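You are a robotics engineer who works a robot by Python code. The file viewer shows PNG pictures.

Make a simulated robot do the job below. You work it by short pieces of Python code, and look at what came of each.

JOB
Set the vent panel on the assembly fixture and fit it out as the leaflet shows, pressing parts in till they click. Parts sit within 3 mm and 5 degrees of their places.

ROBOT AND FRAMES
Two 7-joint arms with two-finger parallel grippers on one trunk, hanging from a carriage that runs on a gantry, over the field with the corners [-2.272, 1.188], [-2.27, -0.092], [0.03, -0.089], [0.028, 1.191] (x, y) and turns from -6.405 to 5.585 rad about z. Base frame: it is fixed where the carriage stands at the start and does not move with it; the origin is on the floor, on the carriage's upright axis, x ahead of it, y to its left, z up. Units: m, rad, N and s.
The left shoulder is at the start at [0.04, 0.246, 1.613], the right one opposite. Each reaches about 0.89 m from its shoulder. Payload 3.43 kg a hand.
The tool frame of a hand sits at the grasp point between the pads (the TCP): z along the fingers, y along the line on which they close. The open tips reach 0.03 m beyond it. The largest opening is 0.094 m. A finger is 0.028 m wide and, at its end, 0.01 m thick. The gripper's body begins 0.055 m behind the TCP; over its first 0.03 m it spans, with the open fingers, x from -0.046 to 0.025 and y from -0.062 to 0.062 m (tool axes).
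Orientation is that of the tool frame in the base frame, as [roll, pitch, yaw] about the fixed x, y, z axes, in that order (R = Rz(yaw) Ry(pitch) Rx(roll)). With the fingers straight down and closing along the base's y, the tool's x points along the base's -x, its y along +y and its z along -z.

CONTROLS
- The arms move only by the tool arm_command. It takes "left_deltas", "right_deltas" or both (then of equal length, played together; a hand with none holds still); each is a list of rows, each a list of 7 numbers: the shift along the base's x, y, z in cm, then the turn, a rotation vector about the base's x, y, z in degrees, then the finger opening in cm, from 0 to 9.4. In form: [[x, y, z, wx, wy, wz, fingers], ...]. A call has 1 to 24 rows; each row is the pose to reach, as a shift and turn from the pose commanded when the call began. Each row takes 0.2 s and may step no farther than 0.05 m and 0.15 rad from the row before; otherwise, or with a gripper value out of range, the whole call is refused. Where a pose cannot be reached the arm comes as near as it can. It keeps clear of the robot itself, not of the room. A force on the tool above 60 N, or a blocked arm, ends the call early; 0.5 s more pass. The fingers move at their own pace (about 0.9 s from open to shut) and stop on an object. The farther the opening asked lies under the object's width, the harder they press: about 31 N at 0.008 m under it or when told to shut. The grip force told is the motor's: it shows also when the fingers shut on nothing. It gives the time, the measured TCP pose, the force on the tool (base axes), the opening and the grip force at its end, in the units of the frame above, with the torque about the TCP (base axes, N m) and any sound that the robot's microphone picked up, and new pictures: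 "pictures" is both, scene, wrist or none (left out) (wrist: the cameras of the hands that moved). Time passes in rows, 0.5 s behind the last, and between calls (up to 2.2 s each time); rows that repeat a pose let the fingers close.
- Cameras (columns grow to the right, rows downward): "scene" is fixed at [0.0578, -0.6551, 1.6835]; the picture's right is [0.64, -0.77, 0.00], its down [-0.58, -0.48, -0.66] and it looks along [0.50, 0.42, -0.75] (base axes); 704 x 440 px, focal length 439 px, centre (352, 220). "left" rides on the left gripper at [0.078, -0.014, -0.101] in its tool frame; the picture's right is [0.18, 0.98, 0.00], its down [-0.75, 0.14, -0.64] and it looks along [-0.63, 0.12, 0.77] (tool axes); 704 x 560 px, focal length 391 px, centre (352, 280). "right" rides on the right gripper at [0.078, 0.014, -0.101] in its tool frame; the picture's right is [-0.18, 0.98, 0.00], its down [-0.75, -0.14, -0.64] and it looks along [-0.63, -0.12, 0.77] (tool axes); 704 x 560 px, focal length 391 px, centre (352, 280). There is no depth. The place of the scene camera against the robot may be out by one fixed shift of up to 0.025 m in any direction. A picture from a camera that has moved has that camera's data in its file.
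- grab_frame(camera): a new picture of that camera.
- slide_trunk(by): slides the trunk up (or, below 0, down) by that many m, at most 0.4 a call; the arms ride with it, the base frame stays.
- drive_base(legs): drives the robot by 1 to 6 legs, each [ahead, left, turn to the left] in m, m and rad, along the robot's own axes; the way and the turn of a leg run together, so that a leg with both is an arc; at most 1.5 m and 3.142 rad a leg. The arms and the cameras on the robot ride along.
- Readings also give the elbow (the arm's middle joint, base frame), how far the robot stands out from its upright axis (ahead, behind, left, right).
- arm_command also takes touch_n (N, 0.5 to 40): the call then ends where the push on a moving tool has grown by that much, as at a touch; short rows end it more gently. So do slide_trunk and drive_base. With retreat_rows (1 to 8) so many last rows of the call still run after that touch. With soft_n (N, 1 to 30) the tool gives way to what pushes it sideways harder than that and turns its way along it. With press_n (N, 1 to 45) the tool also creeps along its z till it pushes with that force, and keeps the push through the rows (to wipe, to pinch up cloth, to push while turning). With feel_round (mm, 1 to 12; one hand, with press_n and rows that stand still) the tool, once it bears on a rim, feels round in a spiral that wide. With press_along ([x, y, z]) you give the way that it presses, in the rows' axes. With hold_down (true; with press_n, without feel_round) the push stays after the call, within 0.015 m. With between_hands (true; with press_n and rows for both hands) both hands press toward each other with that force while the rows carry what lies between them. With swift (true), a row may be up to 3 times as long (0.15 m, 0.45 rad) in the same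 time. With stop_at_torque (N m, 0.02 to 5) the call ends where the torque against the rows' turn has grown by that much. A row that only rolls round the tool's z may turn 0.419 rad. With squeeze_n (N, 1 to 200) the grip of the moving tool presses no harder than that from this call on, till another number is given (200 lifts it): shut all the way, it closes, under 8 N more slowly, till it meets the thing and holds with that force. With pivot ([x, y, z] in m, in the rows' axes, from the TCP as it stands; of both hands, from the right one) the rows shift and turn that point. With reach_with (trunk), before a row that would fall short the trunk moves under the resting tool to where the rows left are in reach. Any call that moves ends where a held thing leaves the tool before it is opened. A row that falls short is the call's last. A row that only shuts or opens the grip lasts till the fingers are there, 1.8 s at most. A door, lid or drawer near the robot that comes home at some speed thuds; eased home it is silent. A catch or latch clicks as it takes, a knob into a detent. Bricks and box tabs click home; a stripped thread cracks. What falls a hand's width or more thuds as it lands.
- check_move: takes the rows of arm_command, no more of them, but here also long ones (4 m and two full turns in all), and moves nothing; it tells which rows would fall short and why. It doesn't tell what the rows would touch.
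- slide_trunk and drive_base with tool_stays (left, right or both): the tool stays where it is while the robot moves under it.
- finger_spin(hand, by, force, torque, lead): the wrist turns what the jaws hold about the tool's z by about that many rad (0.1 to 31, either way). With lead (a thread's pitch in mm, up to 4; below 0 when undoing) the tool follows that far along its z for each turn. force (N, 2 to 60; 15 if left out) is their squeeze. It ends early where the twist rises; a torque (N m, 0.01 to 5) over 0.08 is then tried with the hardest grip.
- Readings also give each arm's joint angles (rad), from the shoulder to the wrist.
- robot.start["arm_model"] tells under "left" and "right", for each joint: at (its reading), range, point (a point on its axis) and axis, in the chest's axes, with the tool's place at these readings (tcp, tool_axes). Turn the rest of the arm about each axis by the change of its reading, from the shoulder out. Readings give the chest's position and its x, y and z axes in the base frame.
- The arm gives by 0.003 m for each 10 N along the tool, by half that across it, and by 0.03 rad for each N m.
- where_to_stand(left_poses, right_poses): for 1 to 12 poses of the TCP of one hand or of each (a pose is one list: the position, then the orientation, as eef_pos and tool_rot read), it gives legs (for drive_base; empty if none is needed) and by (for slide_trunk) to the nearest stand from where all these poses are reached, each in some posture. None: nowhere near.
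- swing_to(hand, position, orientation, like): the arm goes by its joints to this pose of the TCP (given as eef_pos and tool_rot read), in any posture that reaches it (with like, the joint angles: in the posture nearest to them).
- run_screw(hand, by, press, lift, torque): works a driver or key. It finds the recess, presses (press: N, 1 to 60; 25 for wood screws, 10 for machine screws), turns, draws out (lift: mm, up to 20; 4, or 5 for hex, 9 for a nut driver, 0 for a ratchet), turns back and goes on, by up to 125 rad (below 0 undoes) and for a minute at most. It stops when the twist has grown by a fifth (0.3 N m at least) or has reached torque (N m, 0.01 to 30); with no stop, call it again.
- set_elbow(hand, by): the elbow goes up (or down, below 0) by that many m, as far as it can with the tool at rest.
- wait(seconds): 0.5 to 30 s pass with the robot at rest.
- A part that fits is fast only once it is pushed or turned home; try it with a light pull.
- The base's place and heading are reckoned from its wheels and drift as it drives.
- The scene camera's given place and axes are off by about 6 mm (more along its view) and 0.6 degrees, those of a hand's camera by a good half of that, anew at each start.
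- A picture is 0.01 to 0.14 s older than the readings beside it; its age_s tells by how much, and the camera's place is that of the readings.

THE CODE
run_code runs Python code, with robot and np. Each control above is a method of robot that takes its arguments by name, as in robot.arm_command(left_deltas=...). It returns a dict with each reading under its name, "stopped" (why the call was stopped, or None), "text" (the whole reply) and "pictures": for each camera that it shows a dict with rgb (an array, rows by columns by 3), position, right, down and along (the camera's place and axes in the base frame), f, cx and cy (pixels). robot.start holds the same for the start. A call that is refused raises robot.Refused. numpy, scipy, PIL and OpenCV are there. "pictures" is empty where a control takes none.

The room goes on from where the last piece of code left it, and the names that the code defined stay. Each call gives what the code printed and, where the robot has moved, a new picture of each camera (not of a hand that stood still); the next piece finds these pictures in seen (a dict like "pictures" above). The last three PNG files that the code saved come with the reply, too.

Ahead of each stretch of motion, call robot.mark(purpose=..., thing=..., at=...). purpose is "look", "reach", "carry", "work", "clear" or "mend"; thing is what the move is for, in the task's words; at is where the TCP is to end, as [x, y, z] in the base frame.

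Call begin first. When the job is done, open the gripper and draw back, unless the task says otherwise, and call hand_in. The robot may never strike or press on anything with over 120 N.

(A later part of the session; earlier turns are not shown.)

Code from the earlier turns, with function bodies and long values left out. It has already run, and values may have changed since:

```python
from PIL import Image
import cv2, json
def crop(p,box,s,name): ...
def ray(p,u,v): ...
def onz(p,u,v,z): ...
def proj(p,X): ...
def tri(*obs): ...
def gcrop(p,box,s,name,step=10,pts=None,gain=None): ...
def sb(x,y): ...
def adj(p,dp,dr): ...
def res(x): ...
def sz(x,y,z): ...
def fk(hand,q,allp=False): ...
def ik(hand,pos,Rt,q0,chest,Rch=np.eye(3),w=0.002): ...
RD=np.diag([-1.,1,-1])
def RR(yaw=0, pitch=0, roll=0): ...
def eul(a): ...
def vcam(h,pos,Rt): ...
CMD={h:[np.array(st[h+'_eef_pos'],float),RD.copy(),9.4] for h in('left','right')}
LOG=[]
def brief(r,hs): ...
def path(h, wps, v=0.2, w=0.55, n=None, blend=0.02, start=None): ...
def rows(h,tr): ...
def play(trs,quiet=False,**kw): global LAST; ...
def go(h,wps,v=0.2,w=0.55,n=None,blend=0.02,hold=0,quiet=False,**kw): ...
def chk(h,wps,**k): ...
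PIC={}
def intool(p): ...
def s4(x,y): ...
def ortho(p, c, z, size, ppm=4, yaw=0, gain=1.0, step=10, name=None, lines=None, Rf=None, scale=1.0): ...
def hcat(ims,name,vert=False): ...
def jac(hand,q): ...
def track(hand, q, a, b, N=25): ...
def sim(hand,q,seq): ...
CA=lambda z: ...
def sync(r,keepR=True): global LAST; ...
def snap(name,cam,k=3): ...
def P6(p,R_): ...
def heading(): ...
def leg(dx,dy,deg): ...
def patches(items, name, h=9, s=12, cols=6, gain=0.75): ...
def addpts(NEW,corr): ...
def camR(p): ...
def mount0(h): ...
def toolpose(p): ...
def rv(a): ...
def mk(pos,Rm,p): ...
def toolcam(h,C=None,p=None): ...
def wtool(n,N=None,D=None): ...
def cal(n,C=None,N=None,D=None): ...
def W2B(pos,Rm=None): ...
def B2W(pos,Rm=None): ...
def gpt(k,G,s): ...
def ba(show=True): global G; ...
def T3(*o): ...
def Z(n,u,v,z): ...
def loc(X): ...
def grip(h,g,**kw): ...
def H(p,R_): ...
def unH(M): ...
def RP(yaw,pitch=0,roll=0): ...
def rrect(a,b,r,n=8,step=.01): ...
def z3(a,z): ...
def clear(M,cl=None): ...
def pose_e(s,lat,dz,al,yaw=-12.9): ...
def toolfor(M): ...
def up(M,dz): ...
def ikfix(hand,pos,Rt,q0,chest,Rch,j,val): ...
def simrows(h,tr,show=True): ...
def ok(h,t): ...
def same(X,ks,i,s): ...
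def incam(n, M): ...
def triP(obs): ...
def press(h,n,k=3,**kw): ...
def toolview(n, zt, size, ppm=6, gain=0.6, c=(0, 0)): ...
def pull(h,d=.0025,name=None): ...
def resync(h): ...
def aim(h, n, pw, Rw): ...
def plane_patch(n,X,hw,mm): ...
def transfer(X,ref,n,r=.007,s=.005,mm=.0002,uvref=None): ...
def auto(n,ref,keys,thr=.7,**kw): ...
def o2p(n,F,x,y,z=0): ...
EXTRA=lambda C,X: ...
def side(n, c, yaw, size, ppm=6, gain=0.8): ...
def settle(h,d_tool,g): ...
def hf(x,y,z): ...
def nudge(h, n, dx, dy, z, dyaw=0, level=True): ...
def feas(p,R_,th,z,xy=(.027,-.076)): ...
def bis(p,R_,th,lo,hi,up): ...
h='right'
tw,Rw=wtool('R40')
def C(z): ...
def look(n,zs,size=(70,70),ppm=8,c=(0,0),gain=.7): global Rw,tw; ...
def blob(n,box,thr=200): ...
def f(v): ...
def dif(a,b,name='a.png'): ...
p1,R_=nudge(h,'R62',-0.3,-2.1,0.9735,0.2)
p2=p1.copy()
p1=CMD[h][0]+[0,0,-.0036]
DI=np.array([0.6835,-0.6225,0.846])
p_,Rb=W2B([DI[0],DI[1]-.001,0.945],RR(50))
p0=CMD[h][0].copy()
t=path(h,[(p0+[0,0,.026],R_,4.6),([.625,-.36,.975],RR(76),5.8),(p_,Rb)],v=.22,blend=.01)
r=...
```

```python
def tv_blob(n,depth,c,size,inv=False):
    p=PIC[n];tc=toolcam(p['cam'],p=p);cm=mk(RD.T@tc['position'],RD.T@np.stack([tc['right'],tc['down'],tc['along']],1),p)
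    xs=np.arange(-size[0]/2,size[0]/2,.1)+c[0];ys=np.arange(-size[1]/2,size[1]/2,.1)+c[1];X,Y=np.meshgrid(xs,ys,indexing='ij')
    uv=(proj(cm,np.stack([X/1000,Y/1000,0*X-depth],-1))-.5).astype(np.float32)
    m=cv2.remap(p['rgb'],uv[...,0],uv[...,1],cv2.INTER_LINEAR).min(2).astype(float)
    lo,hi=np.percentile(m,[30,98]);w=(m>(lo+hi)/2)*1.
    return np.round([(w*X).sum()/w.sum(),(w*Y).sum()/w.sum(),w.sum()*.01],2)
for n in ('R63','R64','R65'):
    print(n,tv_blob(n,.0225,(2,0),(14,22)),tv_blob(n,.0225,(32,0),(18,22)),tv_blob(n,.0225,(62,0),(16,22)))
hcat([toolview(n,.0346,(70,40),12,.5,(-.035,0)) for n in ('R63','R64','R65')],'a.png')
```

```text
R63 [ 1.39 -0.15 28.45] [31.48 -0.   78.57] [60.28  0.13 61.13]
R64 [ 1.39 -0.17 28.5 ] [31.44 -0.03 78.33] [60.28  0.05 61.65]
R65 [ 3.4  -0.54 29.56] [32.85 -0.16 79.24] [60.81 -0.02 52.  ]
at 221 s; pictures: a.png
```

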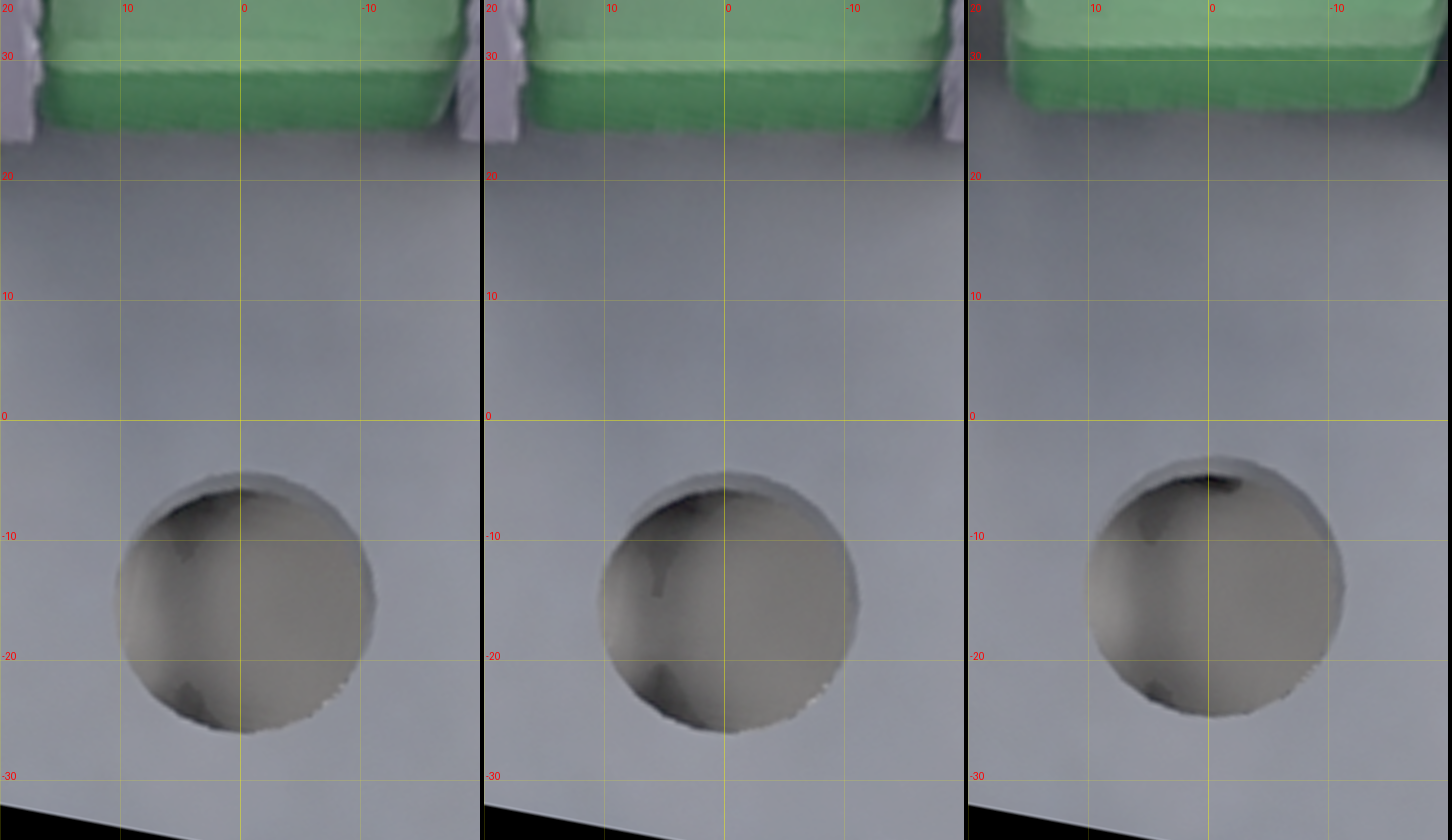

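```python
robot.mark(purpose='mend',thing='green switch',at=[0.5995,-0.2160,0.953])
r=robot.slide_trunk(by=0.065);sync(r)
p_,R_=W2B([0.5997,-0.2170,0.972],RR(90))
t=path(h,[([.635,-.40,.978],RR(72),5.0),(p_+[0.002,-.015,.006],R_,4.8),(p_,R_)],v=.22,blend=.012)
if ok(h,t):
    r=play({h:t})
    look('R68',[.9177,.9298],(140,60),6,(0,0))
```

```text
t 222.6 stopped: None
  left pos [0.2197, 0.4391, 0.9995] rot [3.139, 0.002, -0.649] F [-0.2, 0.0, 0.7] T [0.01, -0.03, 0.0] w 0.0879 gf 0.1 
   q [0.365, -0.159, -0.014, 1.499, -0.452, -1.904, 2.046] elbow [-0.0178, 0.1873, 1.1097] cmd [0.2197 0.4391 0.9995]
  right pos [0.6835, -0.6236, 0.9421] rot [3.14, 0.001, -2.271] F [-0.2, 0.3, -0.2] T [0.0, -0.02, 0.05] w 0.0579 gf 0.2 
   q [-0.194, 0.749, 1.826, 0.728, -0.262, -1.496, -1.421] elbow [0.4236, -0.3788, 1.191] cmd [ 0.6835 -0.6236  0.9421]
chest [0.0267, -0.0777, 1.4118] [0.0238, -0.0767, 0.943]
t 225.4 stopped: None
  right pos [0.6004, -0.2155, 0.9731] rot [-3.139, 0.004, -1.575] F [0.2, 0.0, 0.5] T [-0.03, 0.01, -0.01] w 0.0481 gf 0.1 
   q [0.176, -0.155, 1.311, 1.983, -0.614, -1.937, -1.347] elbow [0.2709, -0.1221, 1.079] cmd [ 0.5995 -0.216   0.972 ]
   right joints allow a turn about the tool's z of : [0.698, -1.745]
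R68 [ 0.6004 -0.2163  0.9733] [-0.2859 -0.2241 89.7155]
at 225 s; pictures: scene, right, left, a.png
```

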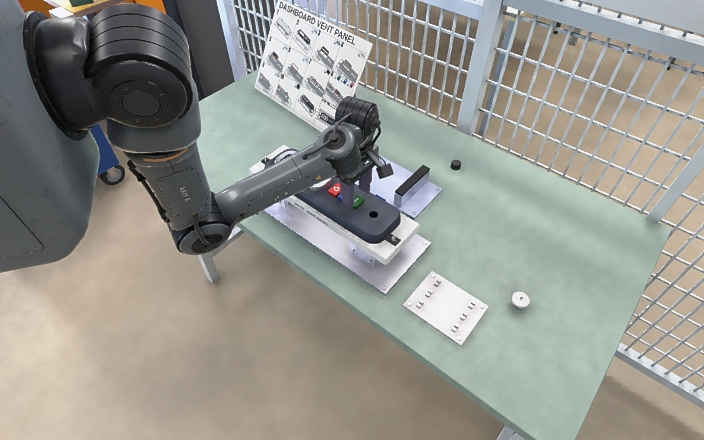

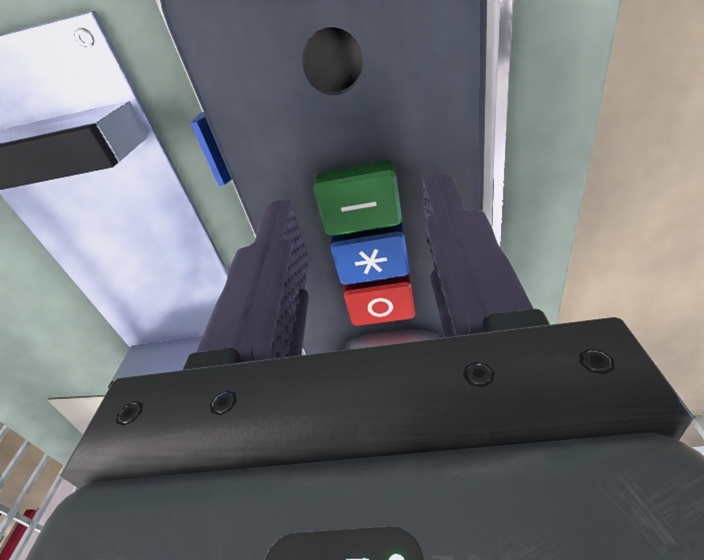

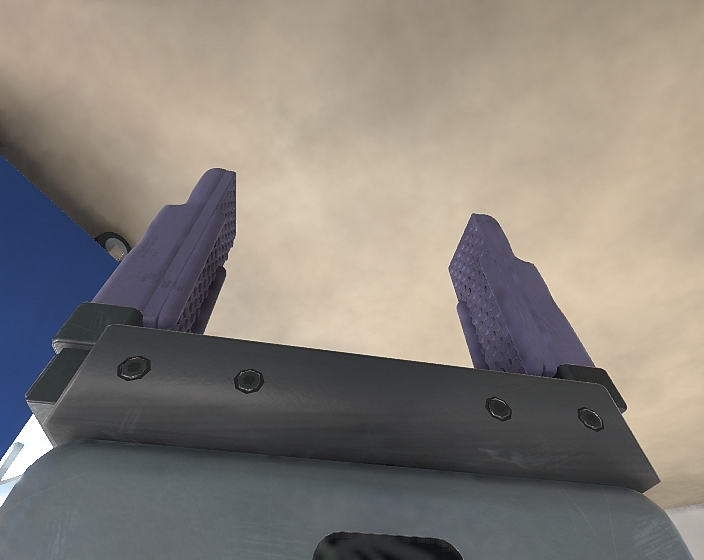

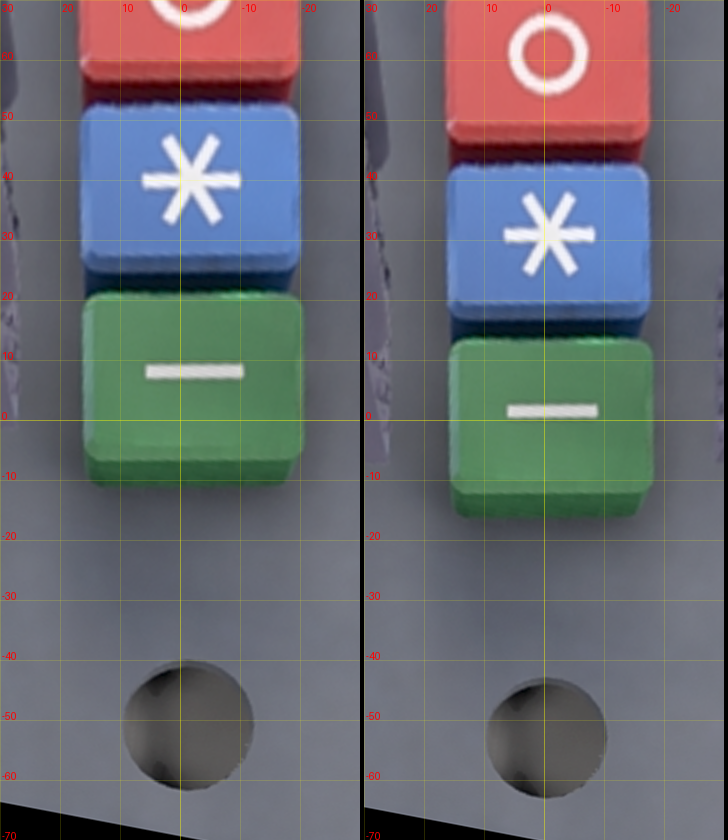

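```python
p_,R_=nudge(h,'R68',0.3,-0.5,0.9520,0.25)
t=path(h,[(p_,R_,4.8)],v=.06)
if ok(h,t):
    play({h:t+[(p_,R_,0.0)]})
    snap('R69',h)
    r=go(h,[(p_+[0,0,.005],R_)],v=.025,touch_n=4)
    look('R70',[.9177],(110,60),8,(-.025,0));dif('R69','R70','b.png')
```

```text
t 227.4 stopped: None
  right pos [0.6003, -0.2146, 0.9527] rot [3.14, -0.005, -1.568] F [0.1, 0.7, 0.0] T [0.03, -0.03, -0.02] w 0.033 gf 31.0 
   q [0.141, -0.148, 1.29, 1.93, -0.621, -1.887, -1.319] elbow [0.2666, -0.1312, 1.0787] cmd [ 0.6    -0.2157  0.9507]
   right joints allow a turn about the tool's z of : [0.873, -1.92]
t 228.3 stopped: None
  right pos [0.5994, -0.2139, 0.9567] rot [3.14, -0.005, -1.566] F [0.4, 0.1, -0.4] T [-0.01, -0.04, -0.01] w 0.033 gf 31.0 
   q [0.148, -0.148, 1.293, 1.941, -0.62, -1.899, -1.326] elbow [0.2679, -0.129, 1.0774] cmd [ 0.6    -0.2157  0.9557]
   right joints allow a turn about the tool's z of : [0.873, -1.92]
R70 [ 0.5999 -0.2152  0.9568] [ 0.064   0.1573 90.2416]
at 228 s; pictures: scene, right, a.png, b.png
```

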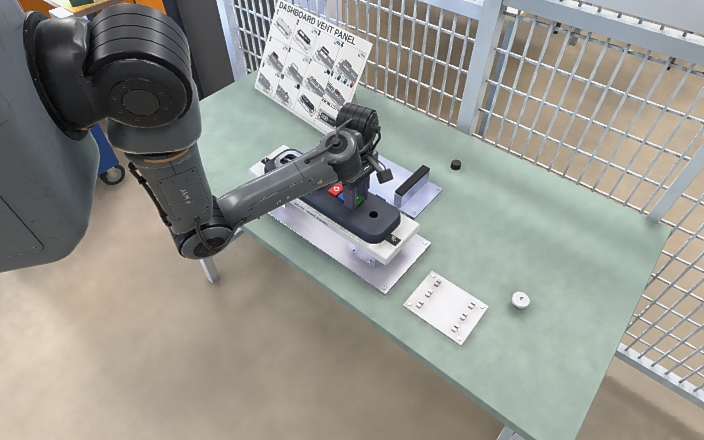

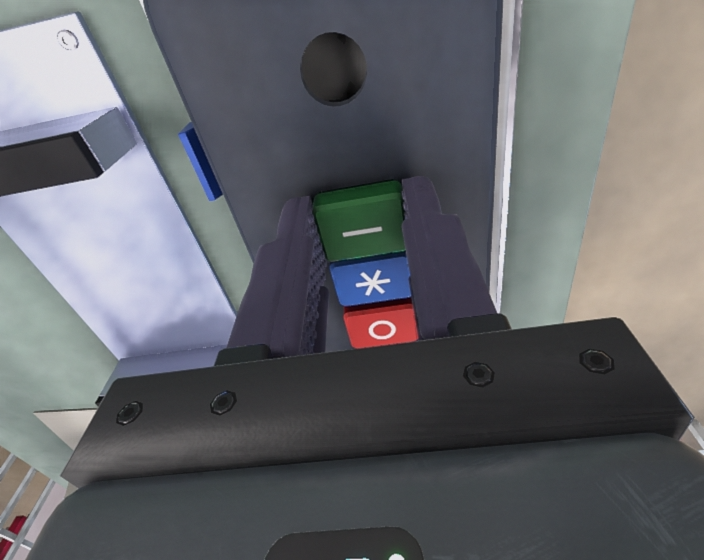

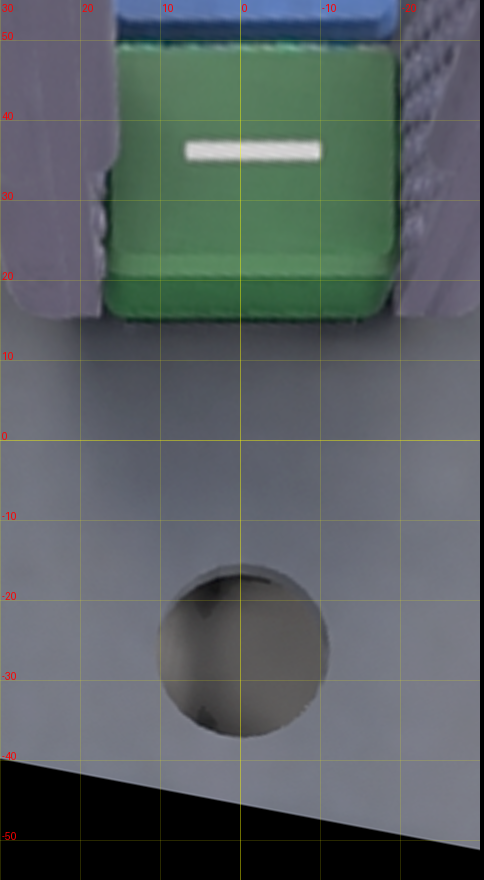

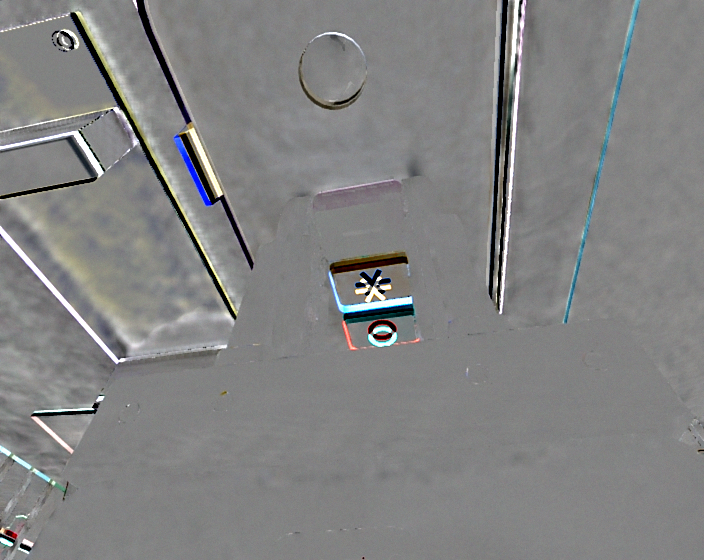

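```python
p0=CMD[h][0].copy()
go(h,[(p0+[0,0,.018],R_)],v=.06)
p0[2]=0.940
r=go(h,[(p0,R_)],v=.024,touch_n=10)
look('R71',[.9177],(110,60),8,(-.025,0))
```

```text
t 229.4 stopped: None
  right pos [0.6002, -0.2154, 0.9754] rot [3.14, -0.005, -1.568] F [-0.5, 0.1, 0.2] T [-0.03, 0.01, -0.02] w 0.033 gf 30.6 
   q [0.178, -0.148, 1.304, 1.983, -0.609, -1.953, -1.353] elbow [0.2735, -0.1216, 1.0809] cmd [ 0.6    -0.2157  0.9737]
   right joints allow a turn about the tool's z of : [0.698, -1.745]
t 231.6 stopped: stopped in row 8 (right hand): the force on the tool changed by as much as was asked; the commanded pose now lies on the row's line, as far along as the tool got
  right pos [0.6007, -0.2139, 0.951] rot [3.14, -0.005, -1.568] F [0.3, -0.1, 1.0] T [0.0, 0.02, -0.02] w 0.033 gf 30.6 
   q [0.138, -0.147, 1.286, 1.927, -0.616, -1.883, -1.319] elbow [0.2654, -0.1316, 1.0806] cmd [ 0.6007 -0.2139  0.951 ]
   right joints allow a turn about the tool's z of : [0.873, -1.92]
   heard : snap
   stopped in row 8 (right hand) : the force on the tool changed by as much as was asked; the commanded pose now lies on the row's line, as far along as the tool got
R71 [ 0.6009 -0.215   0.9509] [ 0.0885  0.1461 90.1407]
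at 232 s; pictures: scene, right, a.png
```

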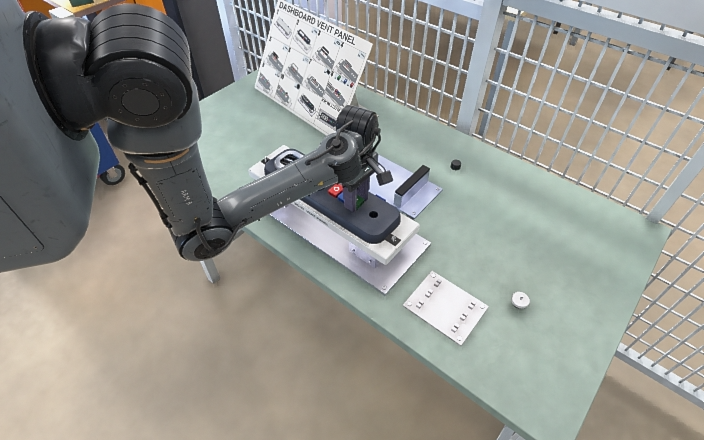

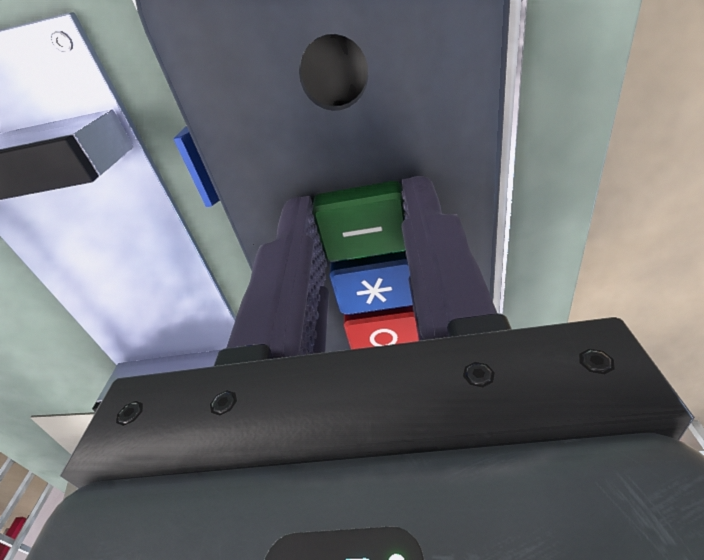

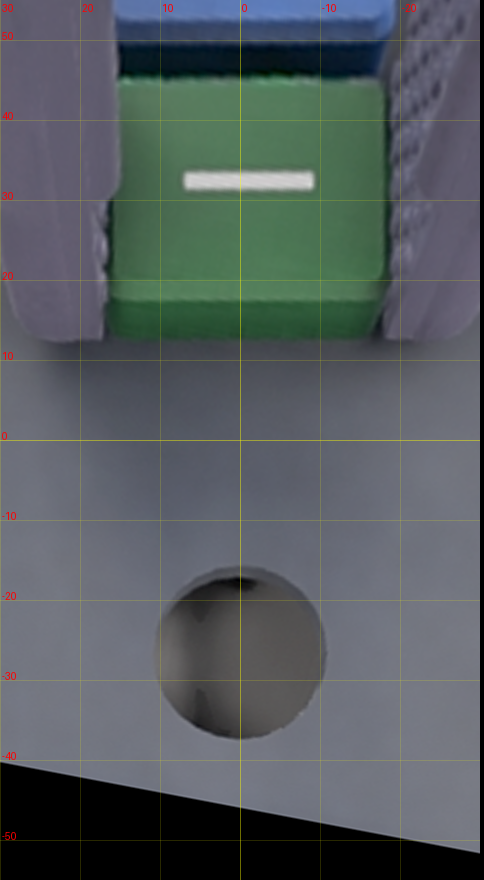

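```python
robot.mark(purpose='work',thing='green switch',at=CMD[h][0].tolist())
p0=CMD[h][0].copy()
r=play({h:[(p0+[0,0,.0018],R_,0.)]})
snap('R72',h);dif('R71','R72','b.png')
if not r.get('heard'):
    r=play({h:[(p0+[0,0,-.002],R_,0.)]})
```

```text
t 232.2 stopped: None
  right pos [0.6005, -0.2135, 0.952] rot [3.139, -0.006, -1.568] F [0.9, -0.2, -2.8] T [-0.07, -0.01, 0.0] w 0.033 gf 31.0 
   q [0.138, -0.147, 1.285, 1.93, -0.616, -1.885, -1.318] elbow [0.2672, -0.1338, 1.0776] cmd [ 0.6007 -0.2139  0.9528]
   right joints allow a turn about the tool's z of : [0.873, -1.92]
t 232.6 stopped: None
  right pos [0.5994, -0.2145, 0.952] rot [3.138, -0.005, -1.568] F [-1.5, 0.1, 2.6] T [0.03, 0.04, -0.01] w 0.033 gf 30.5 
   q [0.138, -0.148, 1.286, 1.929, -0.614, -1.881, -1.319] elbow [0.2631, -0.1319, 1.0764] cmd [ 0.6007 -0.2139  0.949 ]
   right joints allow a turn about the tool's z of : [0.873, -1.92]
at 233 s; pictures: scene, b.png
```

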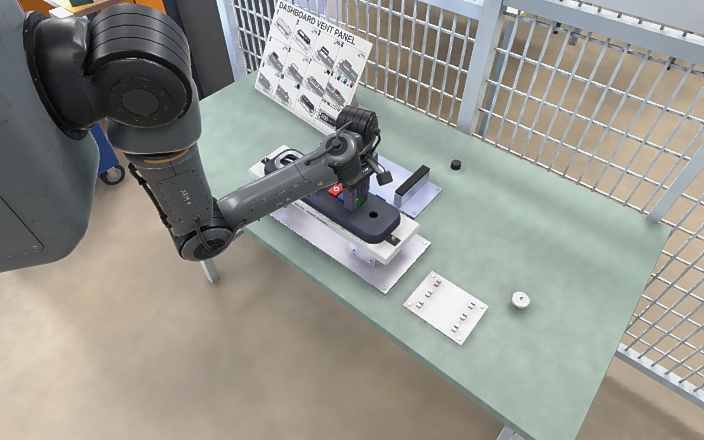

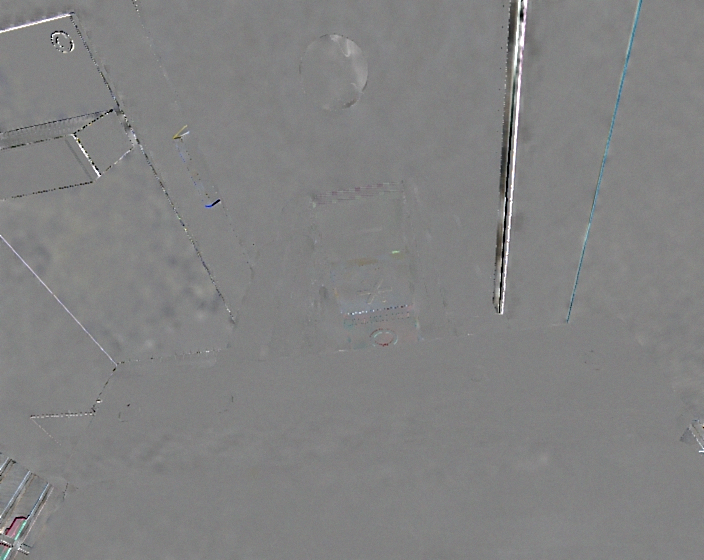

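```python
robot.mark(purpose='clear',thing='green switch',at=(CMD[h][0]+[0,0,.03]).tolist())
r=grip(h,4.6);resync(h);CMD[h][1]=R_.copy()
snap('R73',h)
for n in ('R71','R73'):print(n,tv_blob(n,.0225,(1,0),(14,22)),tv_blob(n,.0225,(31,0),(18,22)))
t67,R67=wtool('R67');c=t67+R67@RD@np.array([-.3,5.6,-57])/1000;print(c)
vis=[]
for n in PIC:
    if PIC[n].get('cam')=='right' and 'cmd' in PIC[n]:
        try:
            cm=cal(n);u=proj(cm,c)
            if (c-cm['position'])@cm['along']>0 and 10<u[0]<690 and 10<u[1]<380:vis.append(n)
        except Exception as e:pass
print(vis)
sel=[v for v in vis if v not in('R66','R67')][:30]
ims=[ortho(n,c[:2],.822,(70,70),3,50,1.3) for n in sel+['R66','R67']]
o=Image.new('RGB',(214*7,214*(len(ims)//7+1)))
for i,im in enumerate(ims):o.paste(im,(214*(i%7),214*(i//7)))
o.save('a.png')
```

```text
t 233.4 stopped: None
  right pos [0.5999, -0.214, 0.9488] rot [3.138, -0.002, -1.567] F [0.2, 0.5, 0.7] T [0.0, 0.0, -0.03] w 0.0459 gf 0.0 
   q [0.134, -0.148, 1.285, 1.925, -0.616, -1.878, -1.318] elbow [0.2628, -0.131, 1.0777] cmd [ 0.6007 -0.2139  0.949 ]
   left_mean force : [0.27, -0.43, 0.09]
   right_mean force : [-0.7, 0.16, 1.48]
   right joints allow a turn about the tool's z of : [0.873, -1.92]
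R71 [ 0.64 -0.18 29.14] [30.97 -0.26 79.16]
R73 [ 1.44 -0.07 30.12] [32.1  -0.26 81.08]
[ 0.6796 -0.6195  0.822 ]
['R1', 'R2', 'R3', 'R4', 'R5', 'R6', 'R7', 'R8', 'R66', 'R67']
at 233 s; pictures: scene, right, a.png
```

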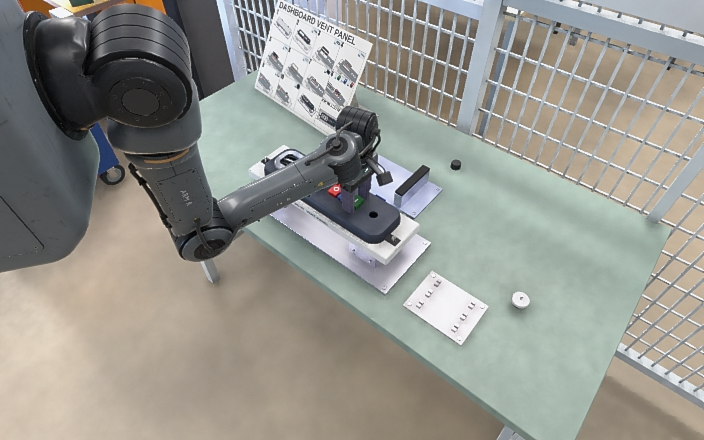

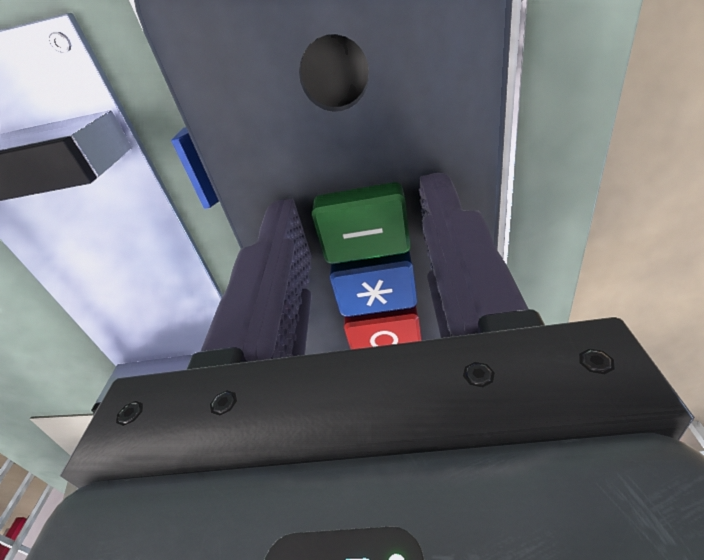

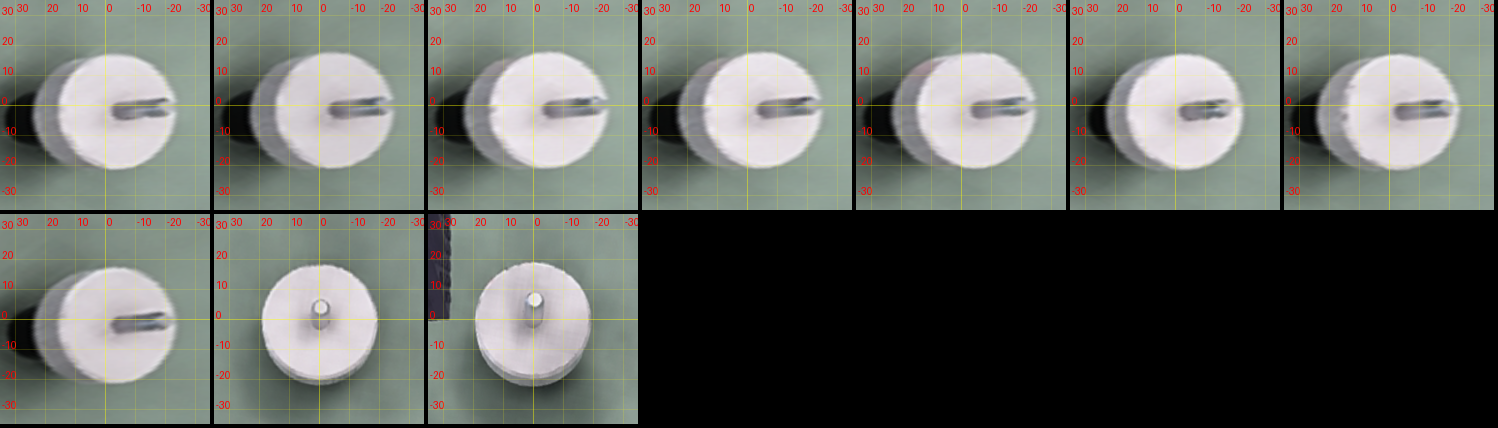

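```python
def ctr(n,dx,dy):
    X=np.r_[c[:2],.822]+RP(50)@np.array([dx,dy,0])/1000;cm=cal(n);return (cm,*proj(cm,X))
X,e=tri(ctr('R1',-2.2,-3.7),ctr('R3',-1.7,-5.9),ctr('R6',-2.3,-3.5),ctr('R7',-2.2,-3.6),ctr('R66',-.8,-.2),ctr('R67',0,0));print(X,e)
ims=[]
for n in ('R3','R6','R1'):
    d=X-cal(n)['position'];a=np.degrees(np.arctan2(d[1],d[0]));u=d[:2]/np.linalg.norm(d[:2]);print(n,d)
    ims.append(side(n,np.r_[X[:2]-.019*u,.82],a+90,(50,50),9,1.))
    ims.append(side(n,np.r_[X[:2],.82],a+90,(50,50),9,1.))
hcat(ims[0::2],'a.png');hcat(ims[1::2],'b.png')
```

```text
[ 0.678  -0.6213  0.8257] [array([-0.2,  0.6]), array([ 0.6, -0.8]), array([0.2, 0.4]), array([-0.2,  0.6]), array([ 0.3, -0.5]), array([-0.2, -1.1])]
R3 [ 0.2693 -0.1858 -0.2579]
R6 [ 0.2693 -0.1857 -0.3169]
R1 [ 0.2684 -0.1854 -0.258 ]
at 233 s; pictures: a.png, b.png
```

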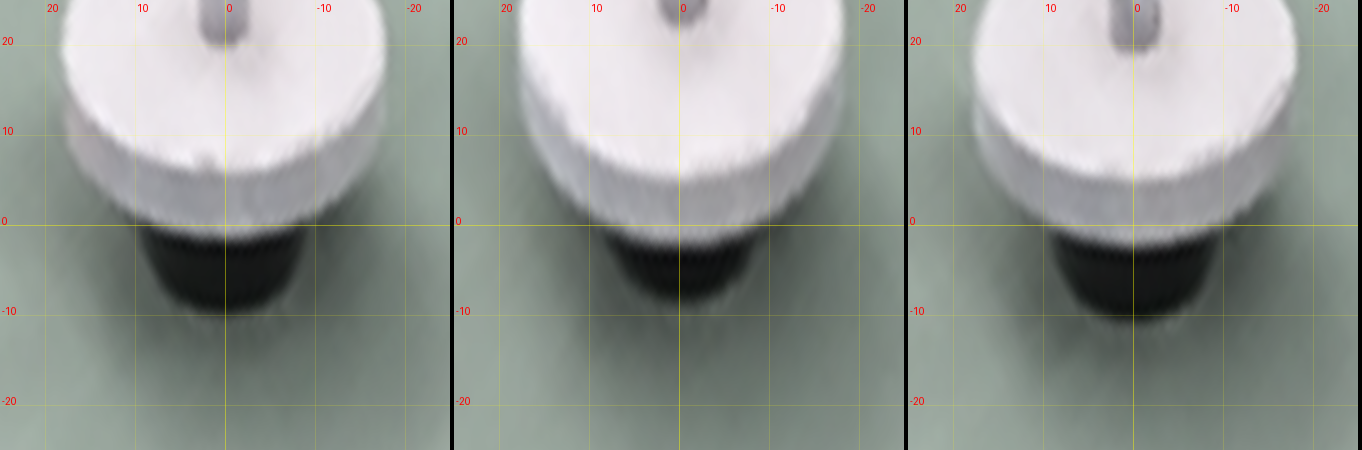

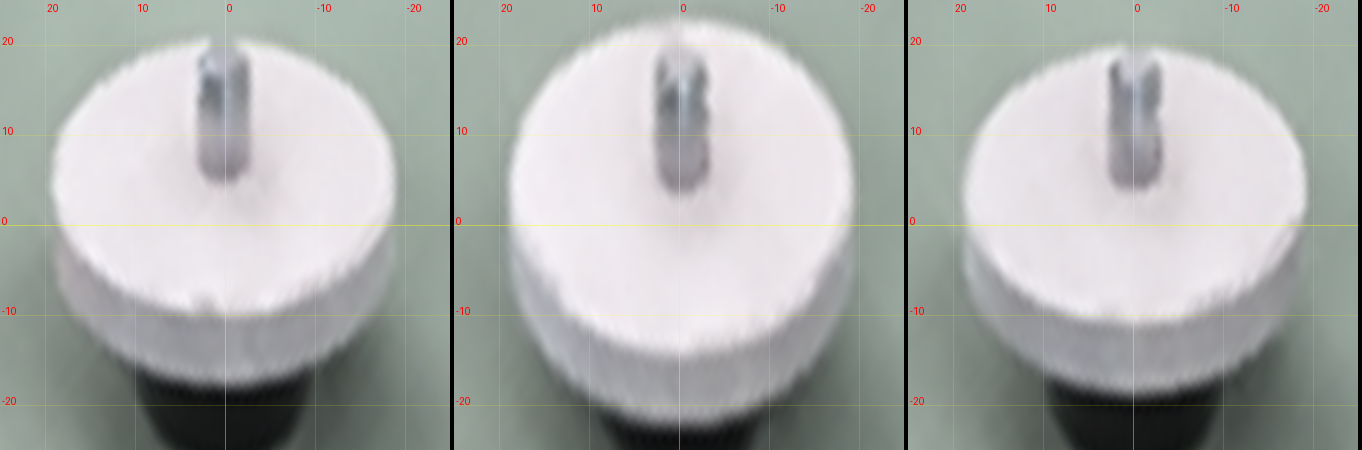

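```python
DI=np.array([0.6783,-0.6210,0.8505])
p_,Rb=W2B([DI[0],DI[1]-.0005,0.932],RR(50))
p0=CMD[h][0].copy()
t=path(h,[(p0+[0,0,.028],R_,4.6),([.625,-.36,.975],RR(76),5.8),(p_,Rb)],v=.22,blend=.01)
robot.mark(purpose='reach',thing='dial',at=W2B(DI).tolist())
if ok(h,t):
    r=play({h:t})
    if not r['stopped'] and not r.get('heard'):
        r=robot.slide_trunk(by=-0.06);sync(r)
        look('R74',[.826,.839])
```

```text
t 236.3 stopped: None
  right pos [0.6777, -0.6222, 0.9334] rot [-3.14, 0.002, -2.271] F [-0.6, -0.5, -0.1] T [0.01, -0.01, -0.04] w 0.0577 gf 0.0 
   q [-0.194, 0.726, 1.829, 0.74, -0.265, -1.482, -1.422] elbow [0.4209, -0.3782, 1.1839] cmd [ 0.6779 -0.6206  0.932 ]
   right joints allow a turn about the tool's z of : [5.585, -2.269]
t 237.6 stopped: None
  left pos [0.2204, 0.4388, 0.9413] rot [3.141, 0.0, -0.649] F [0.3, 0.5, -0.3] T [-0.02, -0.01, 0.0] w 0.0879 gf 0.1 
   q [0.367, -0.161, -0.01, 1.501, -0.457, -1.906, 2.049] elbow [-0.0174, 0.188, 1.0508] cmd [0.2204 0.4388 0.9413]
  right pos [0.679, -0.6204, 0.8742] rot [-3.138, 0.002, -2.271] F [0.1, -0.1, -0.1] T [-0.03, -0.02, 0.0] w 0.0577 gf 0.0 
   q [-0.194, 0.726, 1.827, 0.74, -0.278, -1.482, -1.41] elbow [0.4175, -0.3772, 1.1254] cmd [ 0.679  -0.6204  0.8742]
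chest [0.0261, -0.0766, 1.3529] [0.0239, -0.0767, 0.943]
R74 [ 0.679  -0.6214  0.8744] [-0.3242 -0.1544 49.9152]
at 238 s; pictures: scene, right, left, a.png
```

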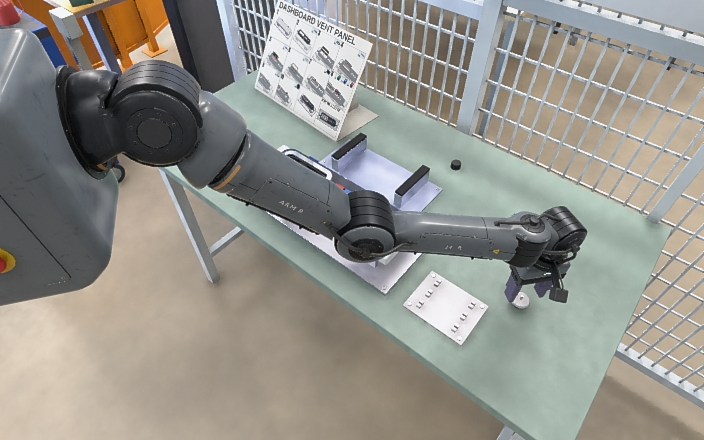

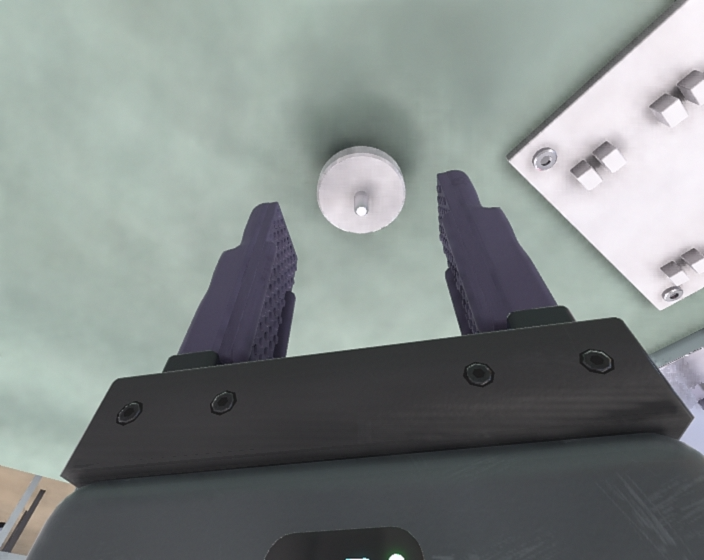

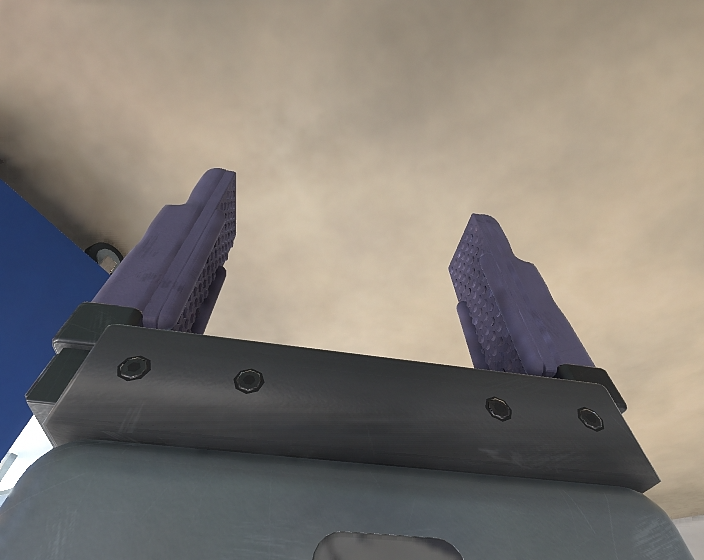

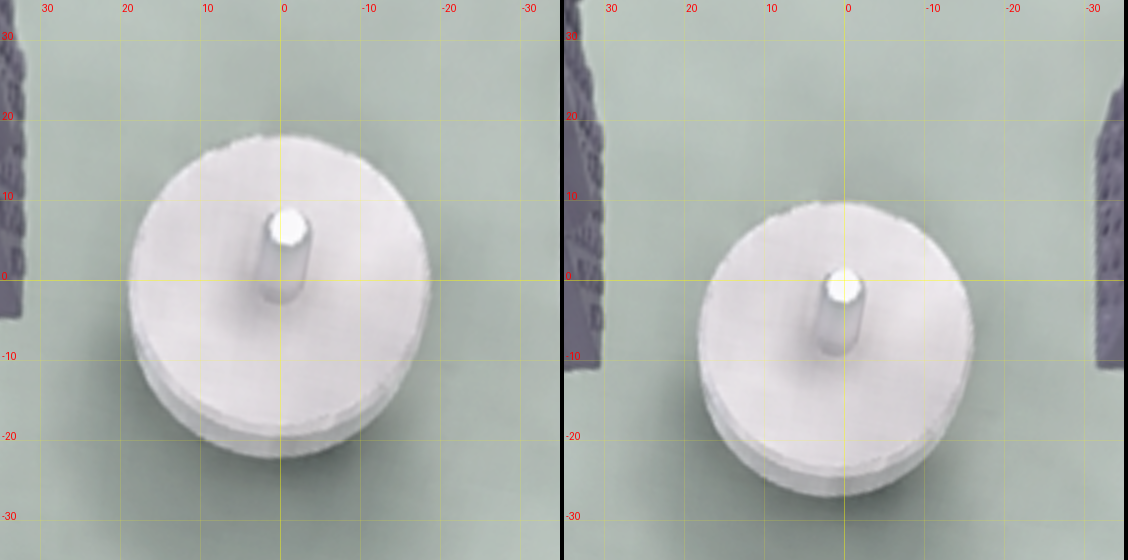

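```python
p_,R_=nudge(h,'R74',0.6,0.1,0.8502,0.0)
t=path(h,[(p_,R_,5.0)],v=.08)
if ok(h,t):
    play({h:t+[(p_,R_,0.0)]})
    look('R75',[.826,.838])
```

```text
t 239.8 stopped: None
  right pos [0.6771, -0.6214, 0.8481] rot [3.137, -0.004, -2.27] F [-0.6, 0.3, 0.4] T [-0.02, 0.0, -0.01] w 0.0364 gf 30.8 
   q [-0.215, 0.763, 1.808, 0.604, -0.25, -1.388, -1.422] elbow [0.425, -0.3823, 1.1354] cmd [ 0.6793 -0.6199  0.85  ]
   right joints allow a turn about the tool's z of : [5.411, -2.094]
R75 [ 0.6773 -0.6221  0.8481] [ 0.1808  0.1254 49.9265]
at 240 s; pictures: scene, right, a.png
```

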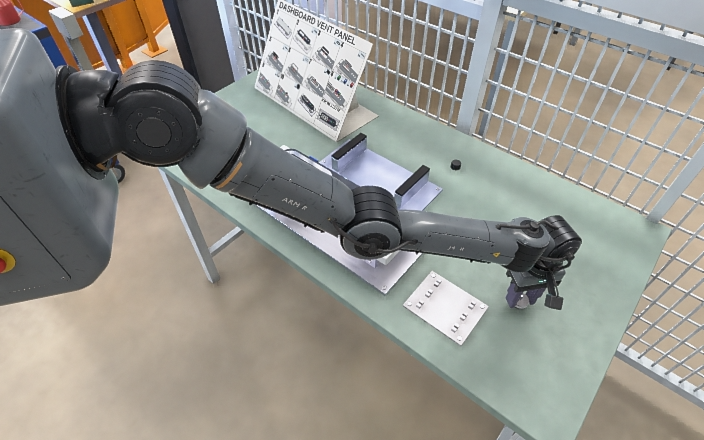

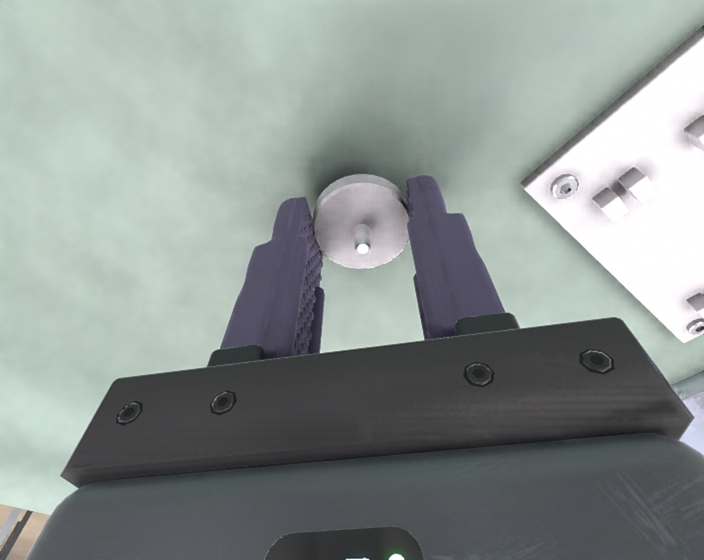

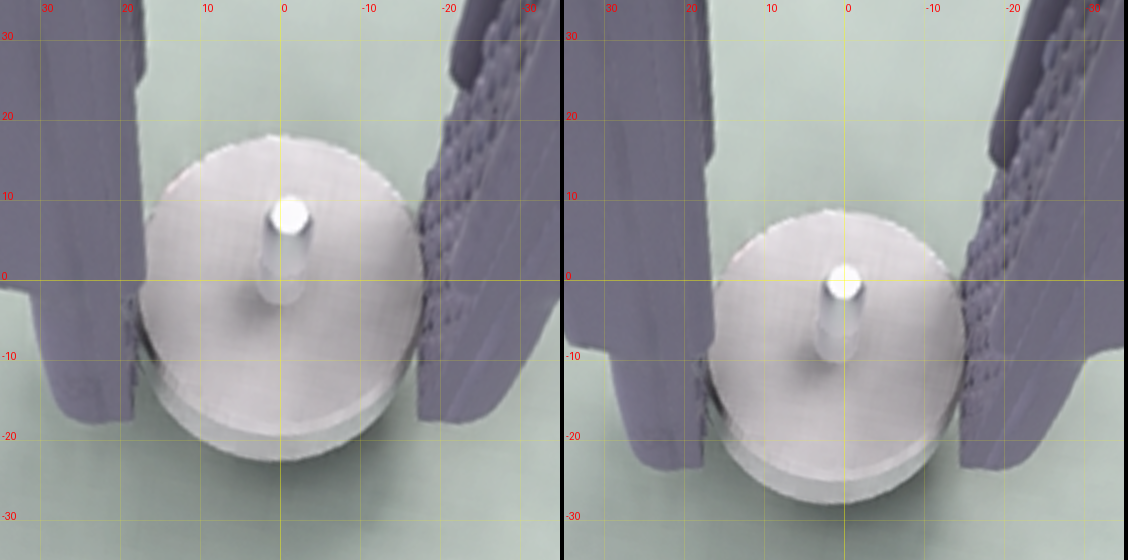

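```python
tgt=np.array([0.5998,-0.268,0.950])
robot.mark(purpose='carry',thing='dial',at=W2B(tgt).tolist())
r=robot.slide_trunk(by=0.06);sync(r)
p_,R_=W2B([tgt[0],tgt[1],0.977],RR(90))
t=path(h,[([.64,-.45,.982],RR(68)),(p_+[.002,-.012,.009],R_),(p_,R_)],v=.2,blend=.016)
if ok(h,t):
    play({h:t})
    look('R76',[.9177,.9298,.977-.0237],(110,60),8,(.025,0))
    print(tv_blob('R76',tw[2]-.9298,(53,0),(14,22)),tv_blob('R68',wtool('R68')[0][2]-.9298,(31,0),(18,22)))
```

```text
t 241.1 stopped: None
  left pos [0.2187, 0.4388, 0.9996] rot [3.141, 0.0, -0.649] F [-0.7, 0.4, -0.3] T [0.03, 0.0, 0.02] w 0.0879 gf 0.0 
   q [0.365, -0.159, -0.012, 1.501, -0.452, -1.904, 2.046] elbow [-0.0207, 0.1892, 1.1086] cmd [0.2187 0.4388 0.9996]
  right pos [0.6767, -0.622, 0.9083] rot [3.135, -0.003, -2.269] F [-0.7, -0.4, -0.8] T [0.03, 0.02, 0.03] w 0.0364 gf 31.1 
   q [-0.213, 0.763, 1.808, 0.602, -0.239, -1.388, -1.433] elbow [0.4252, -0.3807, 1.1958] cmd [ 0.6767 -0.622   0.9083]
chest [0.0269, -0.0774, 1.4124] [0.0238, -0.0767, 0.943]
t 244.0 stopped: None
  right pos [0.6, -0.2655, 0.9773] rot [3.139, 0.003, -1.576] F [0.0, 1.2, -0.6] T [-0.03, -0.02, -0.01] w 0.0364 gf 31.3 
   q [0.216, -0.101, 1.457, 1.96, -0.634, -1.958, -1.477] elbow [0.2908, -0.1254, 1.0806] cmd [ 0.5996 -0.267   0.977 ]
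   right joints allow a turn about the tool's z of : [0.873, -1.571]
R76 [ 0.6004 -0.2663  0.9772] [ 0.0698 -0.1751 89.6042]
[50.82  0.54 32.52] [31.   -0.95 80.69]
at 244 s; pictures: scene, right, left, a.png
```

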